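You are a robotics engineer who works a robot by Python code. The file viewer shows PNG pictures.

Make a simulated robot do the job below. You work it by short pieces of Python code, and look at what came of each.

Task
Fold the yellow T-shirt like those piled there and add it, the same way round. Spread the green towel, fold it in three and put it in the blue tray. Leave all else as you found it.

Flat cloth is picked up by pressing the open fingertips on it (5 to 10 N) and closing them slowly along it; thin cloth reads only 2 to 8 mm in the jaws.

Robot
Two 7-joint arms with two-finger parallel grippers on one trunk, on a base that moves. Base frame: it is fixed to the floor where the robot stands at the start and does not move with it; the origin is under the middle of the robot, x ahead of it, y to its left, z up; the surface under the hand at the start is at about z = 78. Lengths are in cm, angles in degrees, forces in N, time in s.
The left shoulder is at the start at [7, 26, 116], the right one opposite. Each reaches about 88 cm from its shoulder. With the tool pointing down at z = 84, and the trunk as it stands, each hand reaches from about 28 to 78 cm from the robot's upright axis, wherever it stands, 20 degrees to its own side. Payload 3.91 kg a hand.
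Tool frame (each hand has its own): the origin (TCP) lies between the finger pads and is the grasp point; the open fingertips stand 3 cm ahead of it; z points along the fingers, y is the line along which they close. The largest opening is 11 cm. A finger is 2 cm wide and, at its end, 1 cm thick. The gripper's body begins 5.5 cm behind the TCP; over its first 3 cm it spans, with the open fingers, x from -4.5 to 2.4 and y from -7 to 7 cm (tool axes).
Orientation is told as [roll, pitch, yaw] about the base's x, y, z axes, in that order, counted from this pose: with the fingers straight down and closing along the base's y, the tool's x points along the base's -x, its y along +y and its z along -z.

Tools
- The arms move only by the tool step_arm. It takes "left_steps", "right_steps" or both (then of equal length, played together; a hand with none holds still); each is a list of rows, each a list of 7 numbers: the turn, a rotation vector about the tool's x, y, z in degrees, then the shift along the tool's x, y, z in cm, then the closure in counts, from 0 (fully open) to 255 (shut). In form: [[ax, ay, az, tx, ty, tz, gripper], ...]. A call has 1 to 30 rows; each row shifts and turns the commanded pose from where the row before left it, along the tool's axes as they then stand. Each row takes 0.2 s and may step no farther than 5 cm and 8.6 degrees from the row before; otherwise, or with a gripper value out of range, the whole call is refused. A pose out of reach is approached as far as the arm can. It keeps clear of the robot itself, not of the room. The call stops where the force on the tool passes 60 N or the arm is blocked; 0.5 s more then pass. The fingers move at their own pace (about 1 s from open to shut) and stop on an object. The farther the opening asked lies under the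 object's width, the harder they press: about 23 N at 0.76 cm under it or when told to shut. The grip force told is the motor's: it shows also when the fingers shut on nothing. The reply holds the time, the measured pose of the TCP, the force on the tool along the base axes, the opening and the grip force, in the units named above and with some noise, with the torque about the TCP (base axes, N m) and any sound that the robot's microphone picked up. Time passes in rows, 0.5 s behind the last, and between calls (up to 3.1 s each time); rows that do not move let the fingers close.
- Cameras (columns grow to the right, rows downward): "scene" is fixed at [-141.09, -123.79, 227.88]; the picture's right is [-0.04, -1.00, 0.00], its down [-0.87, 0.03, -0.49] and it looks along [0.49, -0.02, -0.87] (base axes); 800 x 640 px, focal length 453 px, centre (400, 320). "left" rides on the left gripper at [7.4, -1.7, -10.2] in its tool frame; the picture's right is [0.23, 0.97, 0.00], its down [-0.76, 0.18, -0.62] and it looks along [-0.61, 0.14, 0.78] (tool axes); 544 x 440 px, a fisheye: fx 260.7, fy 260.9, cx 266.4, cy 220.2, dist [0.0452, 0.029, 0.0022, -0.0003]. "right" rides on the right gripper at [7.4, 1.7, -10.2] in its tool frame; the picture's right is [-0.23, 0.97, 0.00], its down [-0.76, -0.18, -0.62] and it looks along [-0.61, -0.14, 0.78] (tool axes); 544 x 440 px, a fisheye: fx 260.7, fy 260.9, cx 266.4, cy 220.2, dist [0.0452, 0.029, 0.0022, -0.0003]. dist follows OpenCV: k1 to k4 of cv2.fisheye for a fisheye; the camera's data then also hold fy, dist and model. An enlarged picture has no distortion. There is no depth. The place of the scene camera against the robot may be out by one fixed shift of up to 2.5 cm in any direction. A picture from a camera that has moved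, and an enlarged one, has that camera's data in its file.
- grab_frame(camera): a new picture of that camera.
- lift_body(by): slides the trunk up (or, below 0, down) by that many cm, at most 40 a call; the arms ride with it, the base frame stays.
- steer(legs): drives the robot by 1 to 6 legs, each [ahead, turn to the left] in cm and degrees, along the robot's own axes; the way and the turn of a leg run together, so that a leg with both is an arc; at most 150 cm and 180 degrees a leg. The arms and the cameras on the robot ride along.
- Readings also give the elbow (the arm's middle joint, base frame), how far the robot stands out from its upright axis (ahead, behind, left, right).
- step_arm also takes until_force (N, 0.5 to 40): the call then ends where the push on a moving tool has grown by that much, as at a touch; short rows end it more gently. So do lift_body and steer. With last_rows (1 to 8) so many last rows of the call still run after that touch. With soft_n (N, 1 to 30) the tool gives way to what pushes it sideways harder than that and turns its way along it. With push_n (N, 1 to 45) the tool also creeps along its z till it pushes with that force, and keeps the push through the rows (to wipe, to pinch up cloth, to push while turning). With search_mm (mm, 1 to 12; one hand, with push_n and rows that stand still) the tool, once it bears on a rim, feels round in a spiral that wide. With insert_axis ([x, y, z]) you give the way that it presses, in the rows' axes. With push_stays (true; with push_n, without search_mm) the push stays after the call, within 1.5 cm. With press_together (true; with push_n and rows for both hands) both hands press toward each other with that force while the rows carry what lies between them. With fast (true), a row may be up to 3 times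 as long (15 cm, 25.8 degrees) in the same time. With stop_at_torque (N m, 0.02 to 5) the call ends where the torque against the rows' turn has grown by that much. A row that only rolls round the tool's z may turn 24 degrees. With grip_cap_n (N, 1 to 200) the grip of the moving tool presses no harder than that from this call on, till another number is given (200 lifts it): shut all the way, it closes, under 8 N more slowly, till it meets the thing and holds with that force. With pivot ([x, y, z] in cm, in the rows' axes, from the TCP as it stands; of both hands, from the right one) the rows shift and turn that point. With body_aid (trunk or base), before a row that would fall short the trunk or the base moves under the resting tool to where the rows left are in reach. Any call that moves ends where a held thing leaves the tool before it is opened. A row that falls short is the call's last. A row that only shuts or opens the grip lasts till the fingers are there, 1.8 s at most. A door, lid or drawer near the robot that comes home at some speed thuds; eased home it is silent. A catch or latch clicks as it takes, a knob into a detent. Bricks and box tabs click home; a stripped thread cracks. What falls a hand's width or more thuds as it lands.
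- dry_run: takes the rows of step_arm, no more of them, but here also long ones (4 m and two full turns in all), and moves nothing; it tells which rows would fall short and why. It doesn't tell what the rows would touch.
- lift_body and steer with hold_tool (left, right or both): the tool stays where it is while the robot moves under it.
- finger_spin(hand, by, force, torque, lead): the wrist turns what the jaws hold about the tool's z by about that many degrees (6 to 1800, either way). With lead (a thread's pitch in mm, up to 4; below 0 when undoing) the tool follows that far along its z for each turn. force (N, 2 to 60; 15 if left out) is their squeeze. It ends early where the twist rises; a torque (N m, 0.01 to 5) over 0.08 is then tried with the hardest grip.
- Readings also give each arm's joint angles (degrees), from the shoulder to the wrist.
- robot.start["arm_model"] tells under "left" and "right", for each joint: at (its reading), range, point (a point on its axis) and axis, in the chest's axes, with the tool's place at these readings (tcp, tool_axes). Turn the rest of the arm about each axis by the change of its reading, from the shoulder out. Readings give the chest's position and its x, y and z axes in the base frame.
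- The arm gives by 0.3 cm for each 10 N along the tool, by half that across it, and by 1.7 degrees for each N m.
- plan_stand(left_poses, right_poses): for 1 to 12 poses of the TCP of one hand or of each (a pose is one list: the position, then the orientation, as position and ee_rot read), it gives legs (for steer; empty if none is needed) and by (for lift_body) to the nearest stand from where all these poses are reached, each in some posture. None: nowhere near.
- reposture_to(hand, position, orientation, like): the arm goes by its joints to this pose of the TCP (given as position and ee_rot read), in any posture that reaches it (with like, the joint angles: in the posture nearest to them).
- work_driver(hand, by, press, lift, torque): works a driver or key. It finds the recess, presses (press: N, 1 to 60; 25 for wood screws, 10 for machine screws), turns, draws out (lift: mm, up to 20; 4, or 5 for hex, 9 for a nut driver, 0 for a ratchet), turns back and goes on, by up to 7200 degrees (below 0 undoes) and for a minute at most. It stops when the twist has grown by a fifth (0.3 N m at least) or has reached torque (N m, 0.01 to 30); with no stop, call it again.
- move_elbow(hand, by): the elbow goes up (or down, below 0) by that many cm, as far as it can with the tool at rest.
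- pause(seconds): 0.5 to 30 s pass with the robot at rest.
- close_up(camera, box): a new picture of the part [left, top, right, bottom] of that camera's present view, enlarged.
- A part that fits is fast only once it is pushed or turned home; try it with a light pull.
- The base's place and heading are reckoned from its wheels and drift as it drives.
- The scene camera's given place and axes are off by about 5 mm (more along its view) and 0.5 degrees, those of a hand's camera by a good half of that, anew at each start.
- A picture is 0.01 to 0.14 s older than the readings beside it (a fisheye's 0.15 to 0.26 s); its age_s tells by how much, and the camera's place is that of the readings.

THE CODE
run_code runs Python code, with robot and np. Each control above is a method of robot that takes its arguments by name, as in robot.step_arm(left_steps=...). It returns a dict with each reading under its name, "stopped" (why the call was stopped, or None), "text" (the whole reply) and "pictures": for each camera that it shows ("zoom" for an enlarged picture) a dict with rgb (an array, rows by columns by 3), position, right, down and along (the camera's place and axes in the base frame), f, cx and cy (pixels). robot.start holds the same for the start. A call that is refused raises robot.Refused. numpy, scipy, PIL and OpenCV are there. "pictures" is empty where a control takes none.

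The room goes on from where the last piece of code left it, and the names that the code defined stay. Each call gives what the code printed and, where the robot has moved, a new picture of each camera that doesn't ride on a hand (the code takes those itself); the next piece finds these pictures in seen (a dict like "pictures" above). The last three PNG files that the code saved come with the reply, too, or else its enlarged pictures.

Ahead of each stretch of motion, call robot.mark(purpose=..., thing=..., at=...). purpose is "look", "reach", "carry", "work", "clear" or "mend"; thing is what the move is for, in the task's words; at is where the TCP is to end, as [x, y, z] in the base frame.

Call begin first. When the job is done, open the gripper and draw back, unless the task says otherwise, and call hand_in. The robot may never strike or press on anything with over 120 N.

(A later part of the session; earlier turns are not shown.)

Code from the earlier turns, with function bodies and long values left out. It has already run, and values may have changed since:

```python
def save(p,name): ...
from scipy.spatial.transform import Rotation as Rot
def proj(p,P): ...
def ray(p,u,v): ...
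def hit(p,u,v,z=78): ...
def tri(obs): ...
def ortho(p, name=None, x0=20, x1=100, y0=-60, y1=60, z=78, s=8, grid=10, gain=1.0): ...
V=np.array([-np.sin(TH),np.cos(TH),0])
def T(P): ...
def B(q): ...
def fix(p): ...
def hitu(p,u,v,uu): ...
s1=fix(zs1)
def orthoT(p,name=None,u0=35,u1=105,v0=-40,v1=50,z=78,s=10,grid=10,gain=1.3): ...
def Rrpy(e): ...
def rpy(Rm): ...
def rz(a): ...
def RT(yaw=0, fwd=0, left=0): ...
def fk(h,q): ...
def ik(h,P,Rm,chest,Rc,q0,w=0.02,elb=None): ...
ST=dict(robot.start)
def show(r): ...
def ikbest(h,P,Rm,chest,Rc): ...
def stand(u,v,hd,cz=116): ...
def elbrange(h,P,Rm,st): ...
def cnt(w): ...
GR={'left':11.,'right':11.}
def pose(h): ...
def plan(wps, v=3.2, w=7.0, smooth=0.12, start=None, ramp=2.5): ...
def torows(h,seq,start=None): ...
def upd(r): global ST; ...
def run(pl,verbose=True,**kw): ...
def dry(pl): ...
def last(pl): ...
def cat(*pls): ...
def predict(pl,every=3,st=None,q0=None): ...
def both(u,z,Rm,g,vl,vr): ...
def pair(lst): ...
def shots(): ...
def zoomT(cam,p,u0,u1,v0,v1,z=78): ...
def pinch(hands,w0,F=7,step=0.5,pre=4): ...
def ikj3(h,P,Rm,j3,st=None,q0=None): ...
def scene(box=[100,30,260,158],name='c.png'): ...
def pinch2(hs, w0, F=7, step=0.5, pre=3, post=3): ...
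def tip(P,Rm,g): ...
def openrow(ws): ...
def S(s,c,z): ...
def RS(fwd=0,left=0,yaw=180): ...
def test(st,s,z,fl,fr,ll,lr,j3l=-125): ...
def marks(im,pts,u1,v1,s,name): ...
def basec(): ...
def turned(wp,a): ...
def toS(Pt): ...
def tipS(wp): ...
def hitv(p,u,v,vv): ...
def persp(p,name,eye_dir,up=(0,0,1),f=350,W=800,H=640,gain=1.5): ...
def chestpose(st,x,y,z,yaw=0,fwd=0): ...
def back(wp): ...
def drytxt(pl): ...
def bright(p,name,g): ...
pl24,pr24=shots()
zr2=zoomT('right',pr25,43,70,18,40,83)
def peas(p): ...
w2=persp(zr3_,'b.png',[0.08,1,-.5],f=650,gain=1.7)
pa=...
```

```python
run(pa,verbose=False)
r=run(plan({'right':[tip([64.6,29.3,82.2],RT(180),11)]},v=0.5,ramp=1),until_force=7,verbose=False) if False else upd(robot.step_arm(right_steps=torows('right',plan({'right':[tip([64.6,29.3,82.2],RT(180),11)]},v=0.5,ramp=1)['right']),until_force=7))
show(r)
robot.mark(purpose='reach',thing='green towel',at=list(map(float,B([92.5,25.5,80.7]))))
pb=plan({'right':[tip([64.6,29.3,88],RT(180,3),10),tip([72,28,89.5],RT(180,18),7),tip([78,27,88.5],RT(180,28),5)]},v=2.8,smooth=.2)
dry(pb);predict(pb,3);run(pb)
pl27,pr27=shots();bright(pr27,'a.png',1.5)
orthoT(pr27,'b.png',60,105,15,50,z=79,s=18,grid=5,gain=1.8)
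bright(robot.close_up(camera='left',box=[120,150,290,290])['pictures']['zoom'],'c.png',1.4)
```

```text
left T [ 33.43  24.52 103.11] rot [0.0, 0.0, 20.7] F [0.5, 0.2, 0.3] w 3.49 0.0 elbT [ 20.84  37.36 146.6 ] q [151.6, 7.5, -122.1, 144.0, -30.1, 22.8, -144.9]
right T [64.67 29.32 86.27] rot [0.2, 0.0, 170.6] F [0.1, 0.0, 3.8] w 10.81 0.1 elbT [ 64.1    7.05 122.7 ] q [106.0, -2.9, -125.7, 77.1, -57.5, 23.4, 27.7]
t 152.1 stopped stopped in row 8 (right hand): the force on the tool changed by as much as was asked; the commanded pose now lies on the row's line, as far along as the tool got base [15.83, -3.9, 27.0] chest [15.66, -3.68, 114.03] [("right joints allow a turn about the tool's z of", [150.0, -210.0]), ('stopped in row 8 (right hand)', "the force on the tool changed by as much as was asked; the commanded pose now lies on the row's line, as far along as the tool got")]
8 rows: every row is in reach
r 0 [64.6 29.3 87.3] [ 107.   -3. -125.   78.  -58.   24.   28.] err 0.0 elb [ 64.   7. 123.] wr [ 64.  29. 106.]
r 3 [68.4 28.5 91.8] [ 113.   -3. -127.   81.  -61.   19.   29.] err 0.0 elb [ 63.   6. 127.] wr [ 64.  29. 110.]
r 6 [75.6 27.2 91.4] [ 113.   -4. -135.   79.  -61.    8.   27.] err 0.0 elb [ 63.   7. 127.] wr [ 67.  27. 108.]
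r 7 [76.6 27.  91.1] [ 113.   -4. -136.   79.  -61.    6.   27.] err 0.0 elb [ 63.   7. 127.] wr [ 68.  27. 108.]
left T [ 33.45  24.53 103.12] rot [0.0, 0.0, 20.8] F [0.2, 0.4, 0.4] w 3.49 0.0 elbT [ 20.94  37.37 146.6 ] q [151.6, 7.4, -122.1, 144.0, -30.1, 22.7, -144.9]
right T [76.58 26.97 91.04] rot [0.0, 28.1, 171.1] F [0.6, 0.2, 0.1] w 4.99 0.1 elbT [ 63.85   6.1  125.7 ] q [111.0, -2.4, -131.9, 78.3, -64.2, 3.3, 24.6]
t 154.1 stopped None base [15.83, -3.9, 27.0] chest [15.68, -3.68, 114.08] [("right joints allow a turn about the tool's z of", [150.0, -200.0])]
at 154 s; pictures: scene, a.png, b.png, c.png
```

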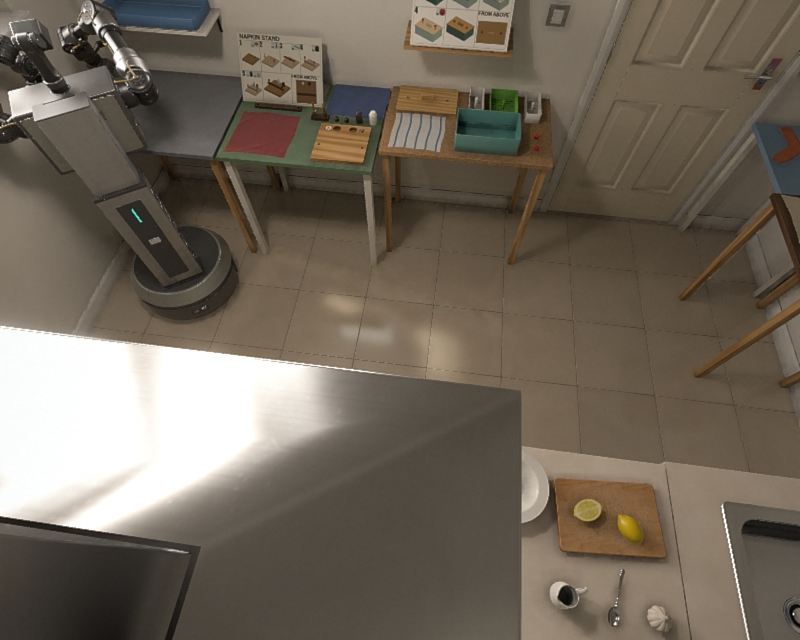

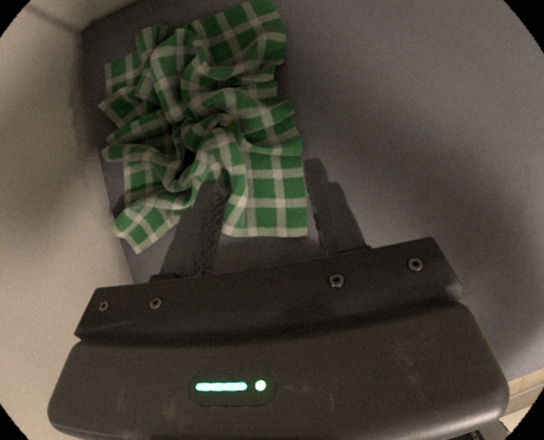

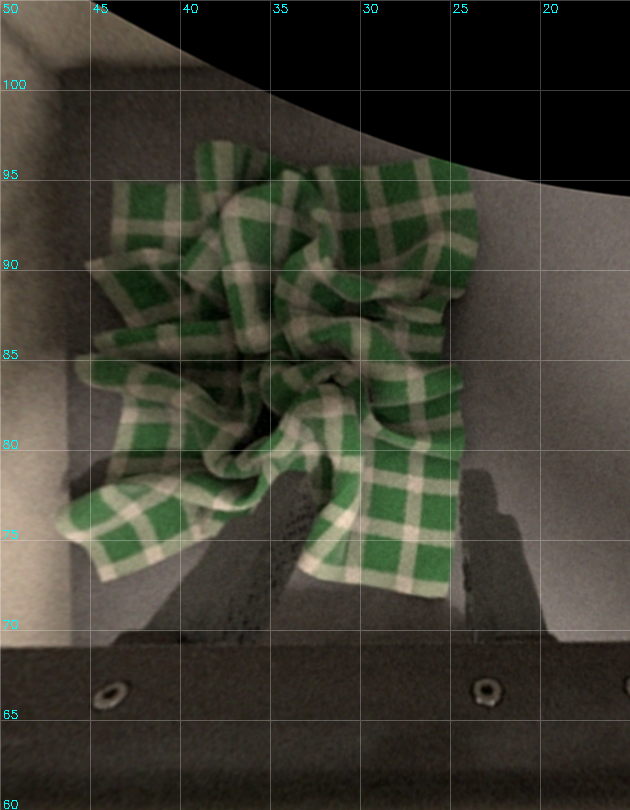

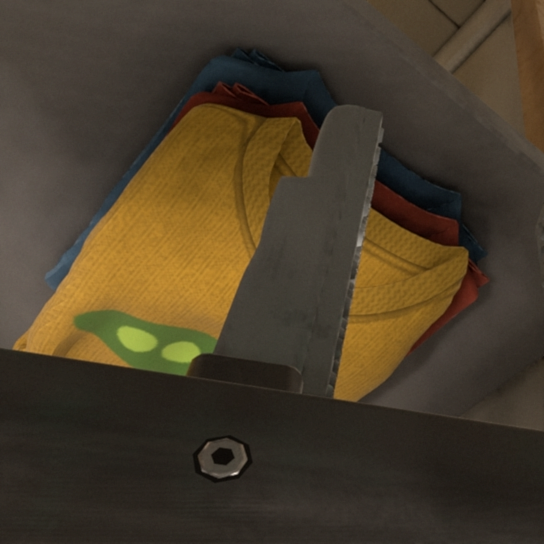

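```python
zt=robot.close_up(camera='right',box=[85,0,325,260])['pictures']['zoom'];bright(zt,'a.png',2)
zt2=robot.close_up(camera='right',box=[190,0,320,130])['pictures']['zoom'];bright(zt2,'b.png',2.2)
orthoT(zt2,'c.png',82,102,18,38,z=78.3,s=30,grid=2,gain=2.2)
```

```text
at 154 s; pictures: a.png, b.png, c.png
```

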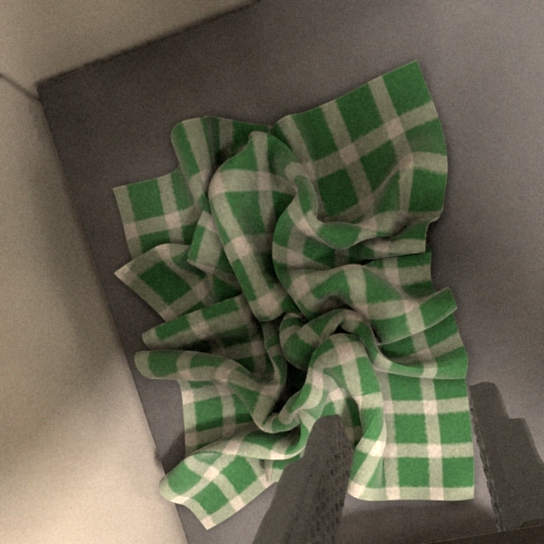

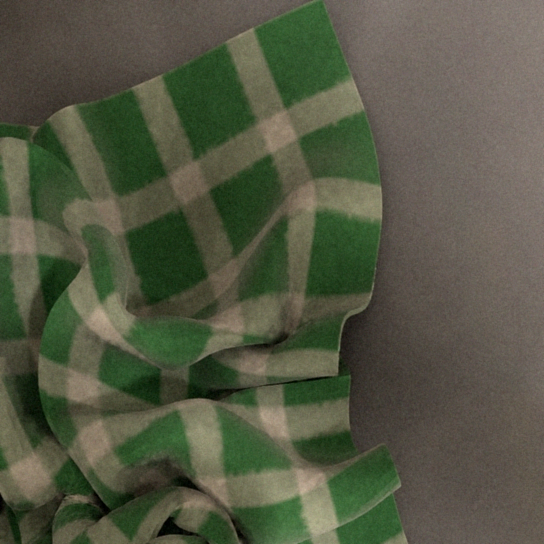

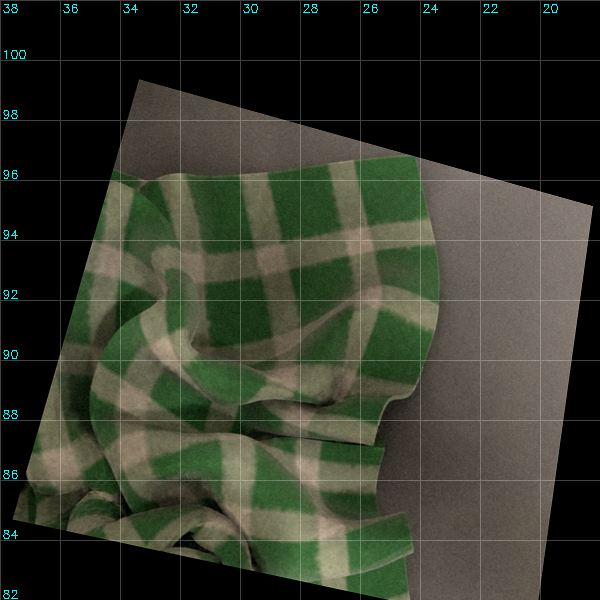

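```python
for fw in (30,36,42,48):
    wp=tip([95.2,26.3,78.7],RT(184,fw),3.4)
    for cz in (114,106):
        st=(np.array(ST['chest position'])+[0,0,cz-114],np.array(ST['chest axes']).T)
        print(fw,cz,*ikj3('right',B(wp[0]),wp[1],-135,st))
    print(drytxt(plan({'right':[tip([88,26.5,85],RT(182,fw),4),wp]})))
```

```text
30 114 [  84.   -8. -147.   15.  -53.   21.  -13.] 0.5 [ 63.   9. 108.]
30 106 [  92.   -8. -138.   16.  -62.   19.  -22.] 0.0 [ 63.   9. 105.]
right hand would fall short: row 8 (row 8: joint 3 at its end (1 is at the shoulder); short by 0.9 cm and 0.0 degrees; another posture of the arm reaches the last pose; with body_aid the robot looks for a place from which the rows
36 114 [  85.   -6. -135.   21.  -55.    3.  -16.] 0.0 [ 63.   9. 108.]
36 106 [  96.   -2. -135.   36.  -59.    4.  -11.] 0.0 [ 65.   7. 108.]
every row is in reach
42 114 [  87.   -4. -135.   33.  -54.   -8.   -9.] 0.0 [ 65.   8. 110.]
42 106 [  97.   -1. -135.   44.  -59.   -6.   -6.] 0.0 [ 66.   6. 109.]
every row is in reach
48 114 [  86.   -3. -135.   38.  -54.  -17.   -6.] 0.0 [ 65.   7. 110.]
48 106 [  97.   -1. -135.   48.  -59.  -14.   -2.] 0.0 [ 66.   6. 108.]
every row is in reach
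at 154 s; pictures: scene
```

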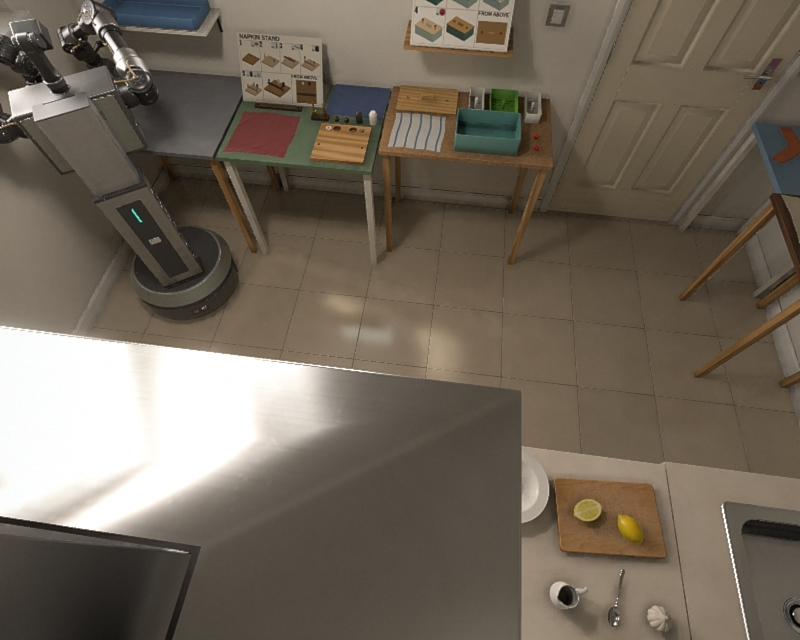

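```python
Rc2=RT(184,39)
pa=plan({'right':[tip([89,26.4,85],RT(183,38),3.6),tip([95.1,26.3,81.5],Rc2,3.6),tip([95.2,26.3,79.3],Rc2,3.6)]},v=2.4,smooth=.2)
dry(pa);run(pa)
pl28,pr28=shots();bright(pr28,'a.png',2)
```

```text
11 rows: every row is in reach
left T [ 33.45  24.53 103.12] rot [0.0, 0.0, 20.7] F [0.2, 0.4, 0.3] w 3.49 0.1 elbT [ 20.94  37.37 146.6 ] q [151.5, 7.4, -122.1, 144.0, -30.1, 22.6, -144.9]
right T [93.39 26.28 81.65] rot [3.1, 38.8, 175.5] F [0.4, 0.3, -0.1] w 3.59 0.0 elbT [ 64.53   7.53 109.5 ] q [85.9, -3.3, -128.2, 27.5, -56.7, -7.1, -16.9]
t 156.7 stopped None base [15.83, -3.9, 27.0] chest [15.68, -3.68, 114.11] [("right joints allow a turn about the tool's z of", [360.0, -170.0])]
at 157 s; pictures: scene, a.png
```

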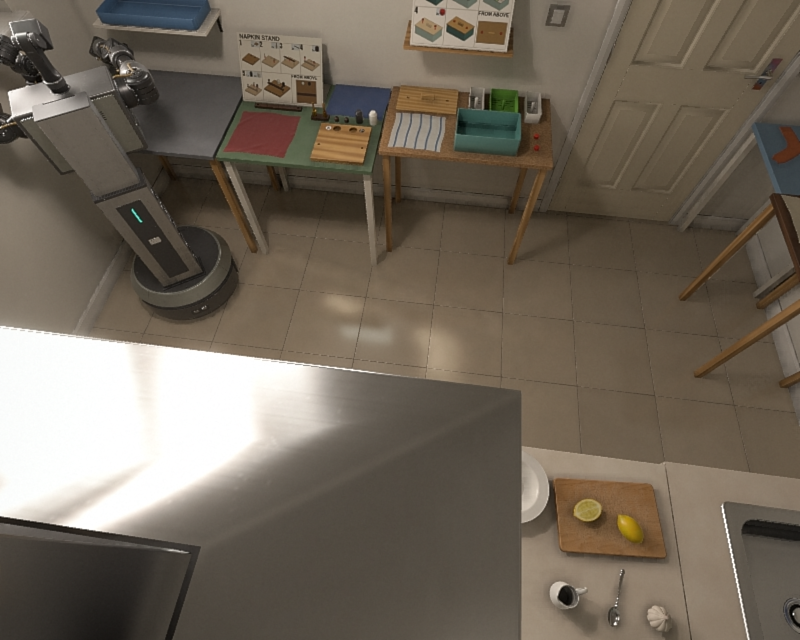

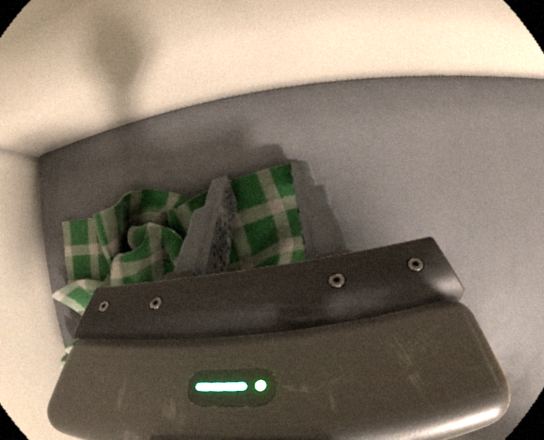

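```python
Rc2=rz(3)@RT(180,39)
rows=torows('right',plan({'right':[tip([95.1,26.8,79.0],Rc2,3.6),tip([95.1,26.8,78.1],Rc2,3.6)]},v=0.3,w=1.5,ramp=1,smooth=0)['right'])
r=upd(robot.step_arm(right_steps=rows,until_force=4));show(r)
Rm=pose('right')[1];dn=[float(x) for x in Rm.T@np.array([0,0,-1.])]
ws=[3.6]*3+[3.1,2.6,2.1,1.6,1.1,0,0,0]
try:
    r=upd(robot.step_arm(right_steps=[[0,0,0,0,0,0,cnt(w)] for w in ws],push_n=7,insert_axis=dn));GR['right']=0;show(r)
except robot.Refused as e: print('refused',e)
bright(robot.close_up(camera='right',box=[170,100,350,270])['pictures']['zoom'],'a.png',2.2)
```

```text
left T [ 33.41  24.52 103.12] rot [0.0, 0.0, 20.7] F [0.2, 0.0, 0.2] w 3.49 0.2 elbT [ 20.94  37.37 146.6 ] q [151.5, 7.4, -122.1, 144.0, -30.1, 22.6, -144.9]
right T [93.21 26.77 81.12] rot [0.2, 39.3, 173.7] F [0.9, 0.4, 0.8] w 3.59 0.1 elbT [ 65.02   7.   109.5 ] q [85.8, -2.1, -127.0, 30.1, -54.9, -9.2, -15.1]
t 158.3 stopped stopped in row 5 (right hand): the force on the tool changed by as much as was asked; the commanded pose now lies on the row's line, as far along as the tool got base [15.83, -3.9, 27.0] chest [15.64, -3.69, 114.1] [("right joints allow a turn about the tool's z of", [360.0, -170.0]), ('stopped in row 5 (right hand)', "the force on the tool changed by as much as was asked; the commanded pose now lies on the row's line, as far along as the tool got")]
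left T [ 33.35  24.51 103.14] rot [-0.1, 0.0, 20.8] F [0.6, 0.4, 0.3] w 3.49 0.0 elbT [ 20.94  37.37 146.6 ] q [151.5, 7.4, -122.1, 144.0, -30.1, 22.6, -144.9]
right T [93.15 26.77 81.09] rot [-0.1, 39.4, 173.7] F [0.3, 1.4, 7.1] w 0.32 5.7 elbT [ 65.25   6.83 109.5 ] q [85.8, -1.7, -126.6, 31.0, -54.6, -9.8, -15.0]
t 166.0 stopped None base [15.83, -3.9, 27.0] chest [15.57, -3.68, 114.11] [('left_mean force', [0.42, 0.25, 0.2]), ('right_mean force', [0.33, 0.94, 6.79]), ("right joints allow a turn about the tool's z of", [360.0, -170.0])]
at 166 s; pictures: scene, a.png
```

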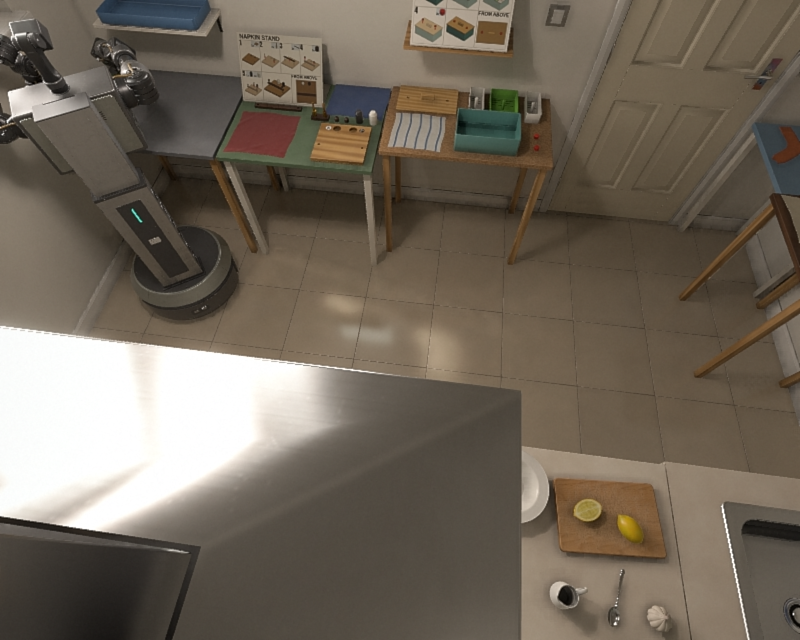

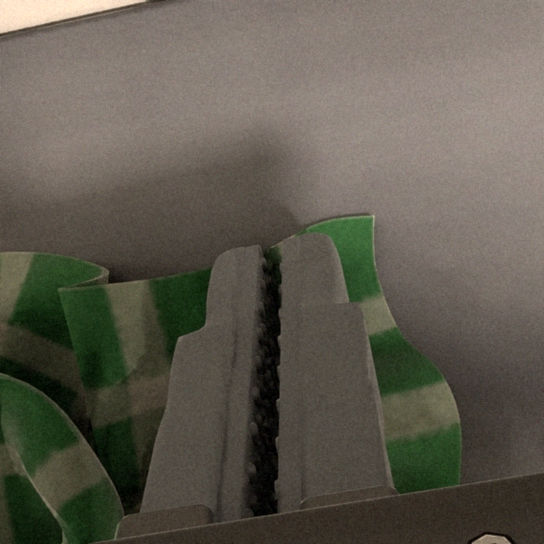

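```python
robot.mark(purpose='work',thing='green towel',at=list(map(float,B([76,-26,84]))))
run(plan({'right':[tip([94.8,25.8,80.3],Rc2,0),tip([93.5,22.5,81.5],Rc2,0)]},v=1.5,smooth=.25))
bright(robot.grab_frame(camera='right')['pictures']['right'],'a.png',2)
```

```text
left T [ 33.44  24.54 103.13] rot [0.0, 0.0, 20.8] F [0.2, 0.4, 0.2] w 3.49 0.0 elbT [ 20.84  37.36 146.6 ] q [151.6, 7.5, -122.1, 144.0, -30.1, 22.8, -144.9]
right T [91.62 22.36 83.49] rot [0.1, 38.7, 173.9] F [0.7, 0.6, 0.0] w 0.28 5.3 elbT [ 70.04   0.52 113.8 ] q [91.9, 10.6, -119.1, 56.9, -61.1, -21.5, -8.1]
t 167.7 stopped None base [15.83, -3.9, 27.0] chest [15.68, -3.67, 114.05] [("right joints allow a turn about the tool's z of", [360.0, -180.0])]
at 168 s; pictures: scene, a.png
```

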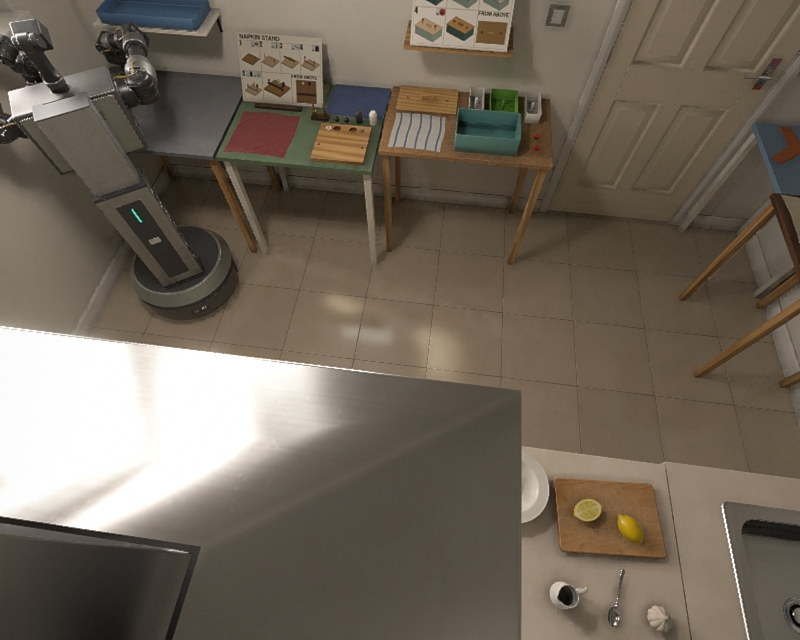

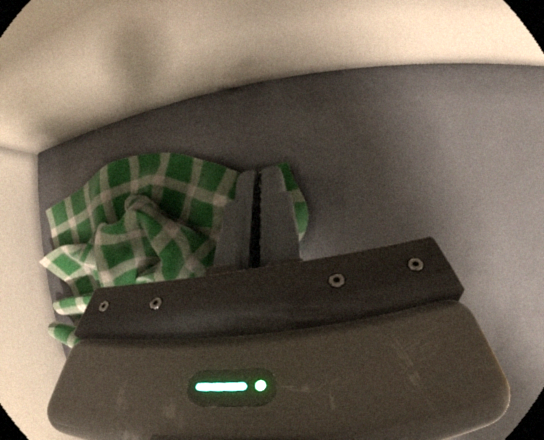

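```python
r=upd(robot.steer(legs=[[-9,-31]]));show(r);print(T(basec()))
pl29,pr29=shots();bright(pr29,'a.png',1.8)
orthoT(pl29,'b.png',40,105,-35,50,z=78.5,s=10,grid=5,gain=1.5);zs=scene([80,40,250,176])
```

```text
left T [ 35.9    8.7  103.13] rot [0.0, 0.0, -10.2] F [0.2, 0.2, 0.5] w 3.49 0.0 elbT [ 31.77  26.28 146.6 ] q [151.5, 7.4, -122.1, 144.0, -30.2, 22.7, -145.0]
right T [ 84.71 -23.07  83.52] rot [0.1, 38.6, 142.9] F [0.2, 0.2, 0.0] w 0.26 4.3 elbT [ 55.07 -30.6  113.8 ] q [91.8, 10.6, -119.1, 56.8, -61.1, -21.4, -8.2]
t 170.1 stopped None base [7.36, -5.87, -4.3] chest [6.98, -5.56, 114.06] []
[ 8.21 -4.6   0.  ]
at 170 s; pictures: scene, a.png, b.png, c.png
```

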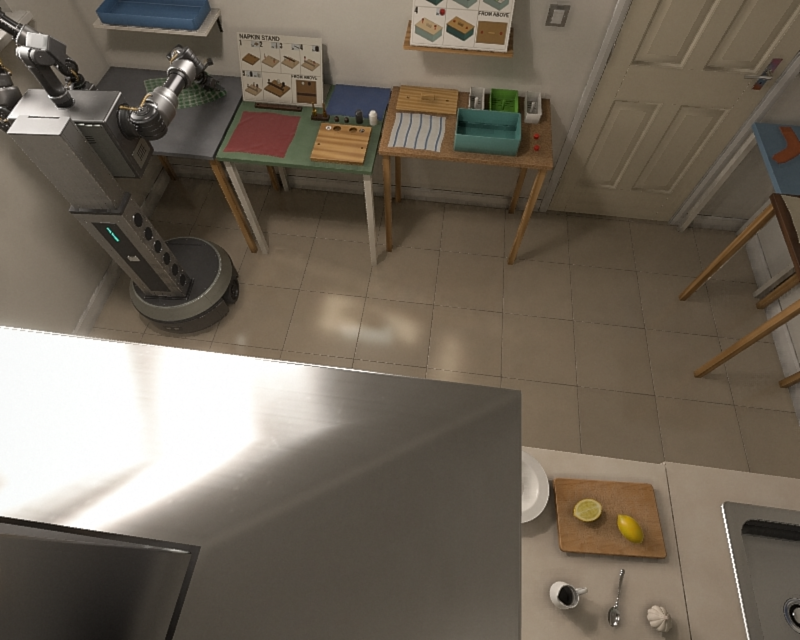

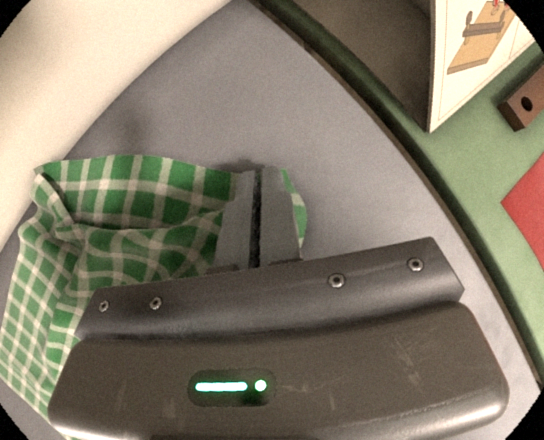

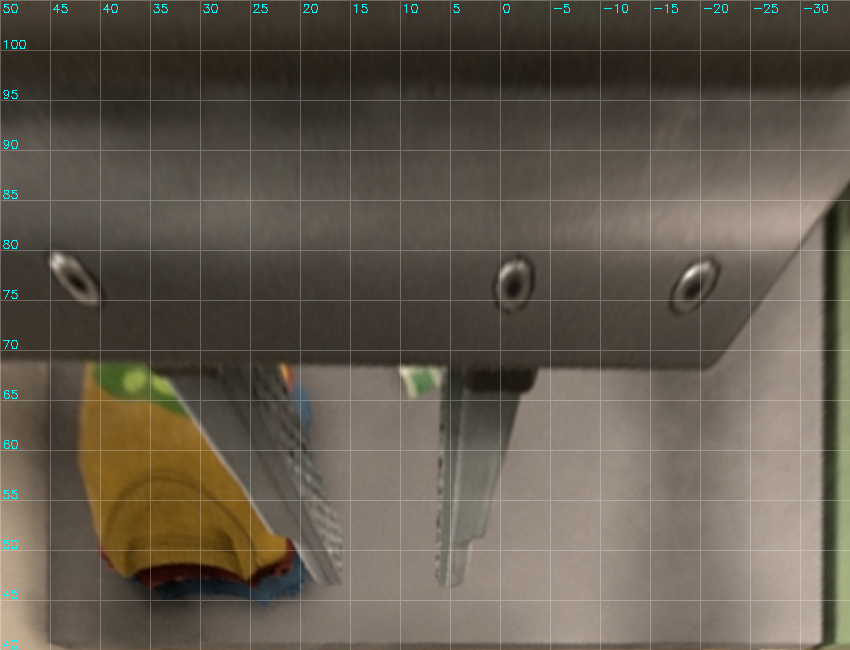

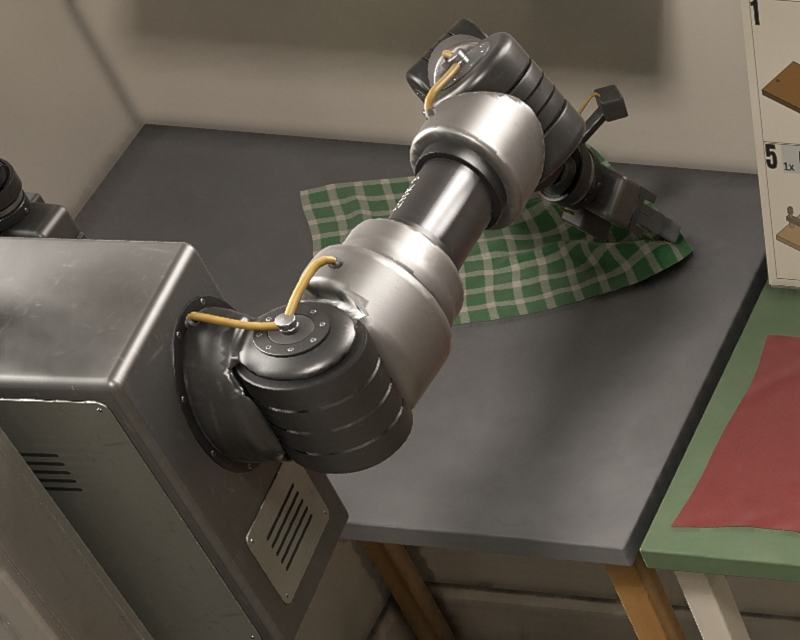

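```python
orthoT(zs,'a.png',55,105,-35,35,z=78.2,s=12,grid=5,gain=1.5)
orthoT(pr29,'b.png',55,105,-35,35,z=78.2,s=12,grid=5,gain=1.9)
zl=zoomT('left',pl29,60,70,2,16,78.2);orthoT(zl,'c.png',58,74,0,20,z=78.2,s=30,grid=2,gain=1.5)
```

```text
at 170 s; pictures: a.png, b.png, c.png
```

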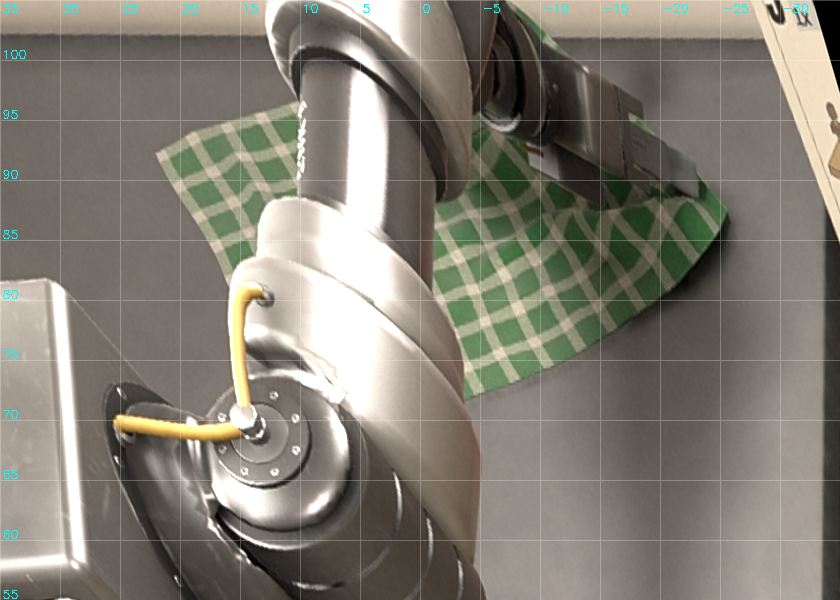

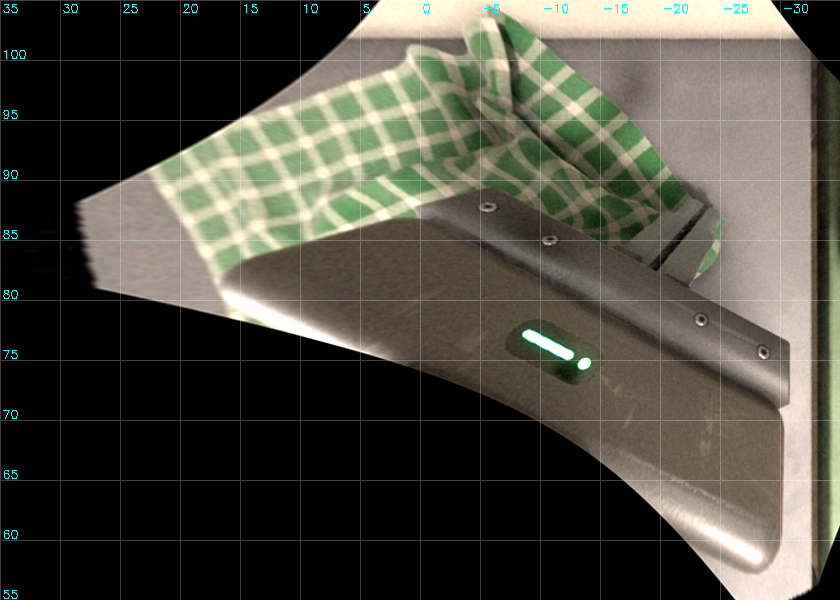

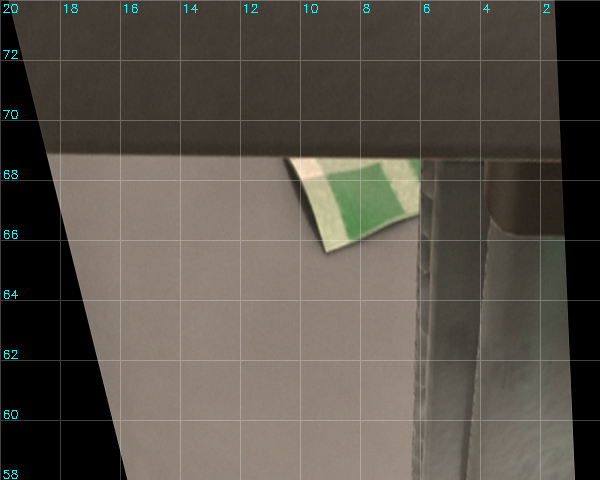

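```python
robot.mark(purpose='reach',thing='green towel',at=list(map(float,B([68.4,9,81.1]))))
pa=plan({'left':[tip([56,9,93],RT(80),3.2),tip([68.4,9,83],RT(113),3.2)]},v=3.5,w=8.2,smooth=.25)
dry(pa);predict(pa,4);run(pa)
pl30,pr30=shots();bright(pl30,'a.png',1.4)
e_=np.array([.92,.39]);t_=np.array([.39,-.92]);C1=np.array([65.6,9.2])
pts=[list(C1+1.3*t_+k*e_)+[0] for k in (-0.1,0.9,4.1,5.1)]
marks(orthoT(pl30,None,58,84,-6,22,z=78.2,s=24,grid=2,gain=1.5),pts,84,22,24,'b.png')
```

```text
17 rows: every row is in reach
l 0 [ 36.7   8.7 102.9] [ 151.    7. -123.  143.  -30.   22. -143.] err 0.0 elb [ 32.  26. 146.] wr [ 37.   9. 122.]
l 4 [ 44.    8.8 100.3] [ 143.    5. -131.  131.  -33.   22. -126.] err 0.0 elb [ 37.  25. 143.] wr [ 44.   9. 119.]
l 8 [51.5  8.9 97.5] [ 135.    4. -135.  117.  -35.   24. -106.] err 0.0 elb [ 41.  25. 139.] wr [ 51.   9. 116.]
l 12 [60.1  9.  92.6] [ 123.    1. -139.   98.  -39.   28.  -89.] err 0.0 elb [ 45.  23. 133.] wr [ 60.   9. 112.]
l 16 [68.4  9.  86. ] [ 109.   -5. -142.   72.  -41.   33.  -80.] err 0.0 elb [ 49.  20. 124.] wr [ 68.   9. 105.]
left T [68.47  9.08 85.96] rot [0.2, -0.1, 103.6] F [0.5, 0.1, 0.5] w 3.19 0.0 elbT [ 49.84  22.35 121.6 ] q [104.4, -1.1, -129.4, 68.1, -57.3, 27.6, -89.9]
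right T [ 84.79 -22.98  83.46] rot [0.1, 38.6, 142.9] F [0.5, -0.2, 0.2] w 0.26 4.4 elbT [ 55.07 -30.6  113.8 ] q [91.8, 10.6, -119.1, 56.8, -61.0, -21.5, -8.2]
t 174.1 stopped None base [7.36, -5.87, -4.3] chest [7.1, -5.47, 114.1] [("left joints allow a turn about the tool's z of", [90.0, -270.0])]
at 174 s; pictures: scene, a.png, b.png
```

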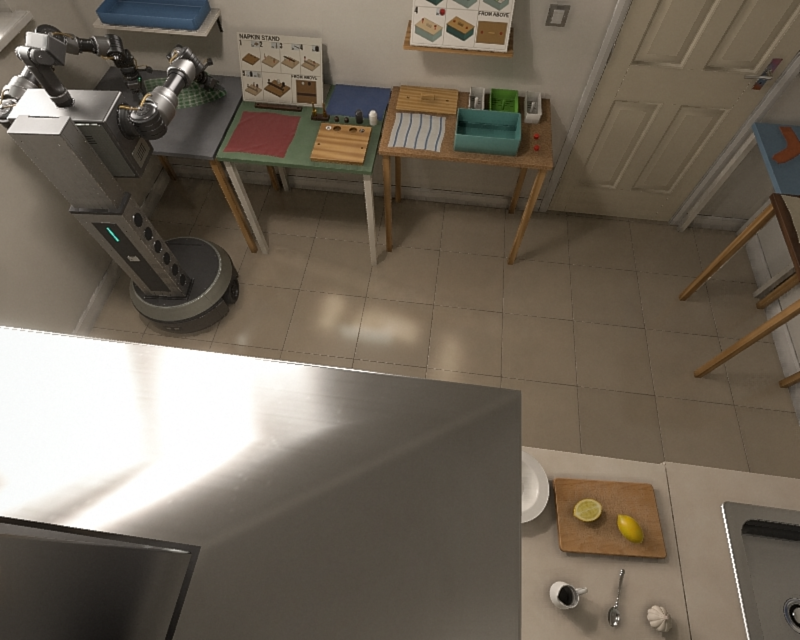

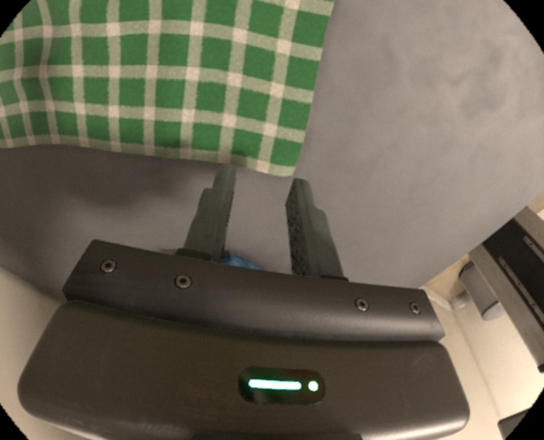

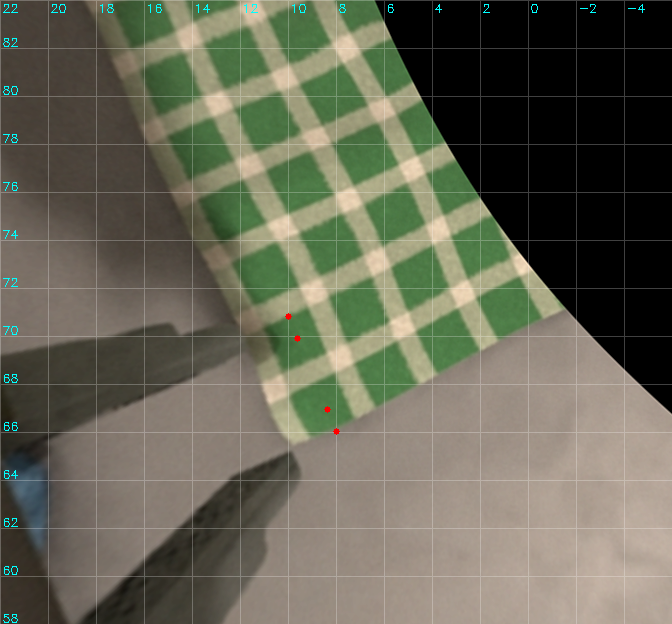

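```python
run(plan({'left':[tip([68.25,9.5,78.4],RT(115),3.2)]},v=1.6),verbose=False)
pinch2({'left':None},3.2,F=7,pre=3)
bright(robot.close_up(camera='left',box=[185,90,345,250])['pictures']['zoom'],'a.png',1.4)
zs=scene([120,60,240,156],'b.png');orthoT(zs,'c.png',55,105,-35,35,z=78.2,s=12,grid=5,gain=1.5)
```

```text
left T [68.23  9.51 81.14] rot [-0.3, 0.5, 105.8] F [-0.7, -0.8, 6.6] w 0.28 5.7 elbT [ 50.41  23.25 117.5 ] q [97.8, 0.2, -126.6, 66.1, -58.1, 21.0, -90.3]
right T [ 84.73 -23.    83.51] rot [0.1, 38.7, 142.9] F [0.7, -0.1, 0.0] w 0.26 4.6 elbT [ 55.07 -30.6  113.8 ] q [91.8, 10.6, -119.2, 56.7, -61.0, -21.5, -8.2]
t 183.2 stopped None base [7.36, -5.87, -4.3] chest [7.02, -5.48, 114.13] [('left_mean force', [-0.55, -0.64, 6.43]), ('right_mean force', [0.78, -0.04, 0.03]), ("left joints allow a turn about the tool's z of", [90.0, -280.0])]
at 183 s; pictures: scene, a.png, b.png, c.png
```

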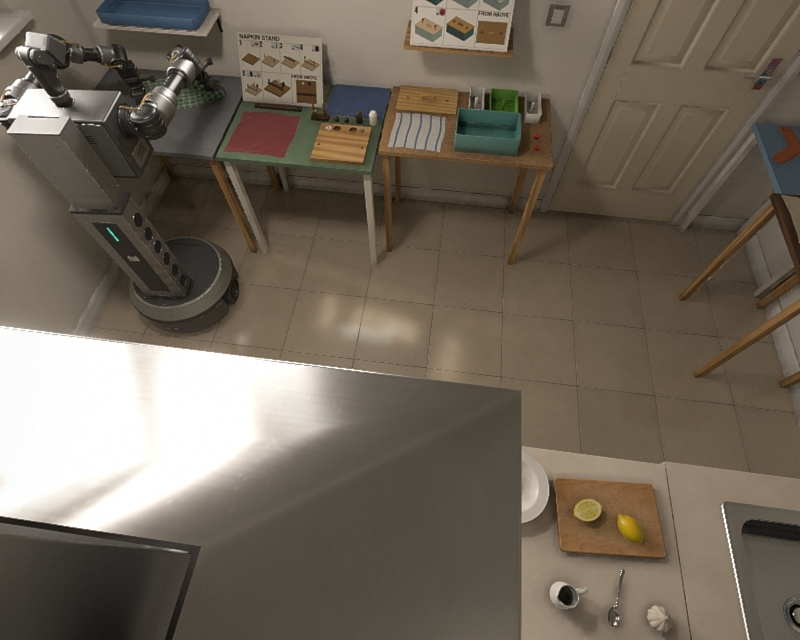

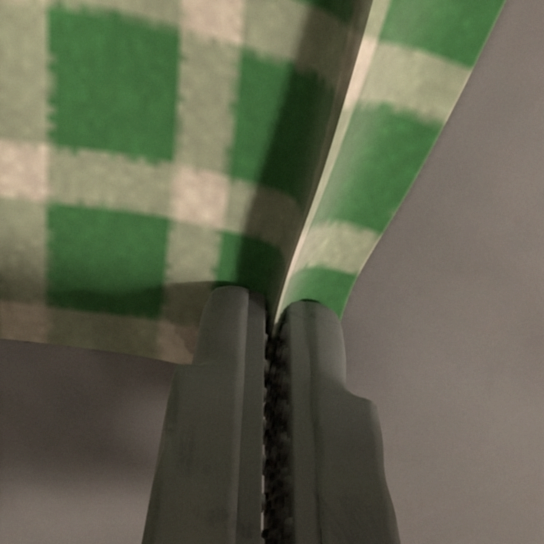

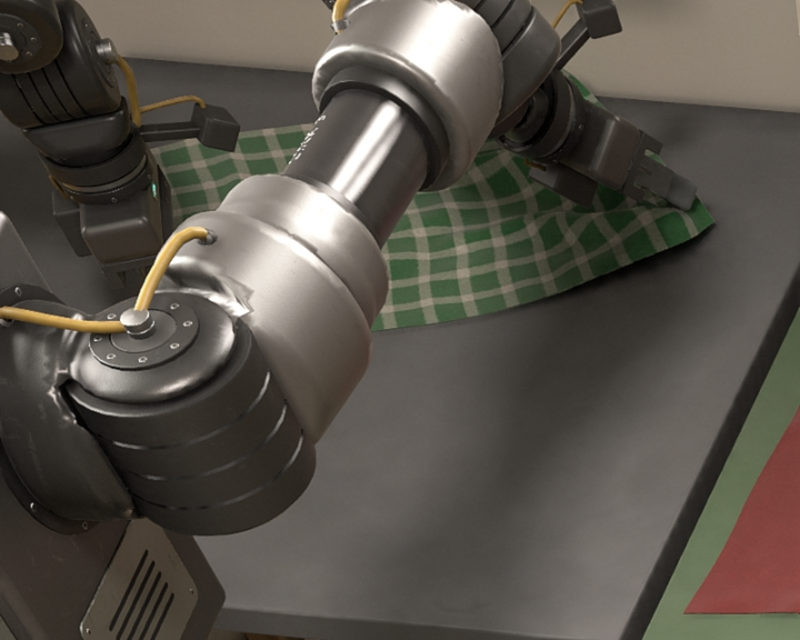

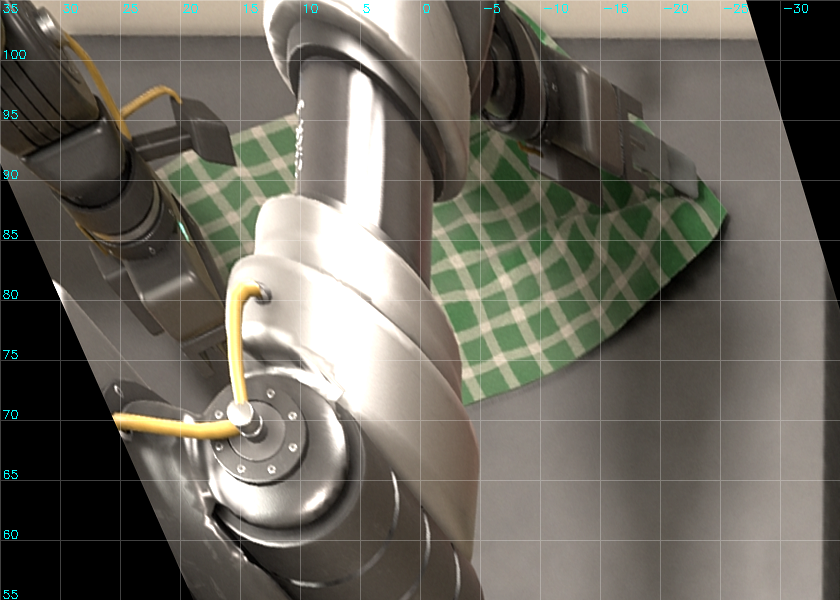

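```python
robot.mark(purpose='work',thing='green towel',at=list(map(float,B([47.5,13.2,82]))))
def RL(yaw,lean): return rz(yaw-180)@RT(180,lean)
wl=[tip([65,11.3,83],RT(108),0),tip([59,13,89],RT(98),0),tip([53,13.2,85.5],RT(90,4),0),tip([47.5,13.2,79.0],RT(90,10),0)]
wr=[tip([76,-25.4,84.5],RL(130,30),0),tip([63,-25.2,89],RL(105,20),0),tip([53.5,-25.2,85.5],Rot.from_rotvec(-V*np.radians(4)).as_matrix()@RL(92,14),0),tip([47.5,-25.2,79.1],Rot.from_rotvec(-V*np.radians(10)).as_matrix()@RL(90,12),0)]
pa=plan({'left':wl,'right':wr},v=2.0,w=6,smooth=.25)
print([round(float(np.linalg.norm((a[0]+3*a[1][:,2])-(b[0]+3*b[1][:,2]))),1) for a,b in zip(pa['left'],pa['right'])])
dry(pa);predict(pa,5)
```

```text
[38.1, 38.0, 38.0, 38.1, 38.1, 38.2, 38.2, 38.2, 38.2, 38.2, 38.3, 38.3, 38.3, 38.4, 38.4, 38.4, 38.4, 38.4, 38.4, 38.4, 38.4, 38.4, 38.4]
23 rows: every row is in reach
l 0 [68.   9.6 81.5] [  98.    1. -126.   67.  -58.   21.  -90.] err 0.0 elb [ 50.  23. 118.] wr [ 68.  10. 101.]
l 5 [64.9 11.2 85.9] [ 105.    6. -124.   81.  -60.   19.  -91.] err 0.0 elb [ 49.  27. 122.] wr [ 65.  11. 105.]
l 10 [60.6 12.5 90.3] [ 111.   12. -122.   96.  -61.   18.  -92.] err 0.0 elb [ 48.  30. 126.] wr [ 61.  13. 109.]
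l 15 [54.8 13.1 89.6] [ 113.   16. -121.  112.  -60.    9.  -89.] err 0.0 elb [ 47.  33. 127.] wr [ 54.  13. 109.]
l 20 [48.5 13.2 83.7] [ 106.   15. -124.  127.  -59.  -12.  -78.] err 0.0 elb [ 48.  32. 123.] wr [ 46.  13. 102.]
l 22 [47.  13.2 82. ] [ 104.   13. -125.  130.  -59.  -18.  -74.] err 0.0 elb [ 49.  32. 121.] wr [ 44.  13. 101.]
r 0 [ 84.  -23.1  83.8] [  92.   11. -118.   58.  -63.  -22.   -6.] err 0.0 elb [ 55. -31. 114.] wr [ 74. -17.  99.]
r 5 [ 75.2 -24.1  87. ] [  97.   14. -113.   73.  -84.  -16.   25.] err 0.0 elb [ 55. -33. 117.] wr [ 69. -17. 103.]
r 10 [ 66.  -24.2  90.4] [ 108.   17. -119.   95.  -84.    3.   58.] err 0.0 elb [ 53. -35. 124.] wr [ 63. -17. 108.]
r 15 [ 56.4 -24.4  89.5] [ 108.   23. -115.  118.  -83.    4.   90.] err 0.0 elb [ 53. -39. 124.] wr [ 55. -19. 108.]
r 20 [ 48.6 -24.5  83.7] [ 100.   22. -118.  136.  -81.  -12.  118.] err 0.0 elb [ 54. -38. 119.] wr [ 46. -20. 102.]
r 22 [ 47.  -24.6  82. ] [  98.   20. -120.  139.  -82.  -17.  124.] err 0.0 elb [ 54. -37. 117.] wr [ 44. -21. 100.]
at 183 s; pictures: scene
```

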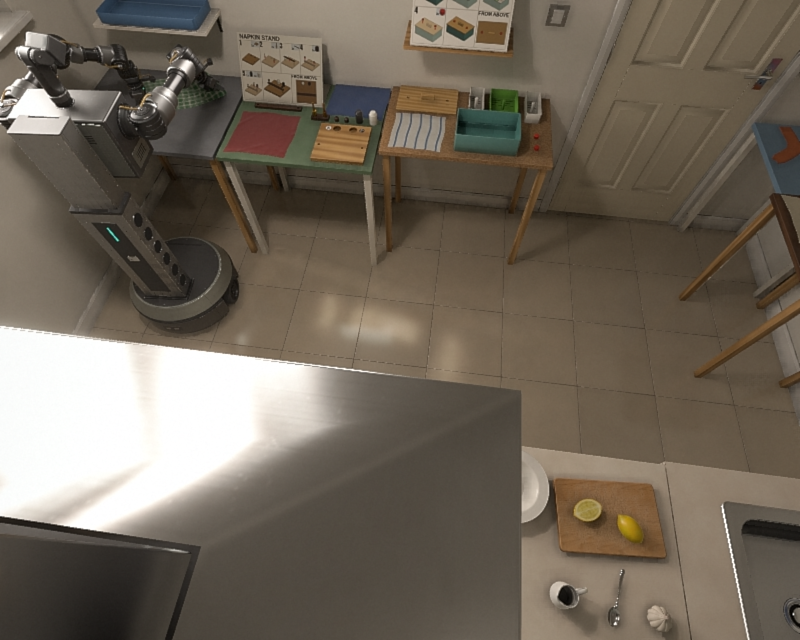

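```python
wl=[tip([65,11.3,83],RT(108,0,5),0),tip([59,13,89],RT(98,0,13),0),tip([53,13.2,85.5],RT(90,4,14),0),tip([47.5,13.2,79.1],RT(90,10,14),0)]
pa=plan({'left':wl,'right':wr},v=2.0,w=6,smooth=.25)
dry(pa);print([ikj3('left',*pa['left'][i][:2],-108)[2] for i in (10,15,20,22)])
run(pa)
pl31,pr31=shots();zs=scene([110,55,250,167],'b.png');orthoT(zs,'c.png',38,85,-35,25,z=78.2,s=14,grid=5,gain=1.5);bright(pl31,'a.png',1.3)
```

```text
23 rows: every row is in reach
[array([ 49.,  27., 122.]), array([ 49.,  28., 123.]), array([ 50.,  27., 118.]), array([ 50.,  26., 117.])]
left T [47.03 12.48 81.75] rot [-9.7, -14.2, 83.0] F [0.4, -0.3, -0.1] w 0.28 5.1 elbT [ 49.78  22.74 121.8 ] q [104.4, -0.5, -126.0, 124.5, -69.1, -9.3, -63.6]
right T [ 47.06 -24.59  82.15] rot [-10.4, 11.8, 78.5] F [0.6, -0.6, 2.6] w 0.28 4.6 elbT [ 54.14 -34.81 120.5 ] q [102.8, 16.6, -127.6, 138.7, -73.5, -18.1, 124.1]
t 188.3 stopped None base [7.36, -5.87, -4.3] chest [7.07, -5.45, 114.15] [("left joints allow a turn about the tool's z of", [110.0, -230.0]), ("right joints allow a turn about the tool's z of", [50.0, -290.0])]
at 188 s; pictures: scene, b.png, c.png, a.png
```

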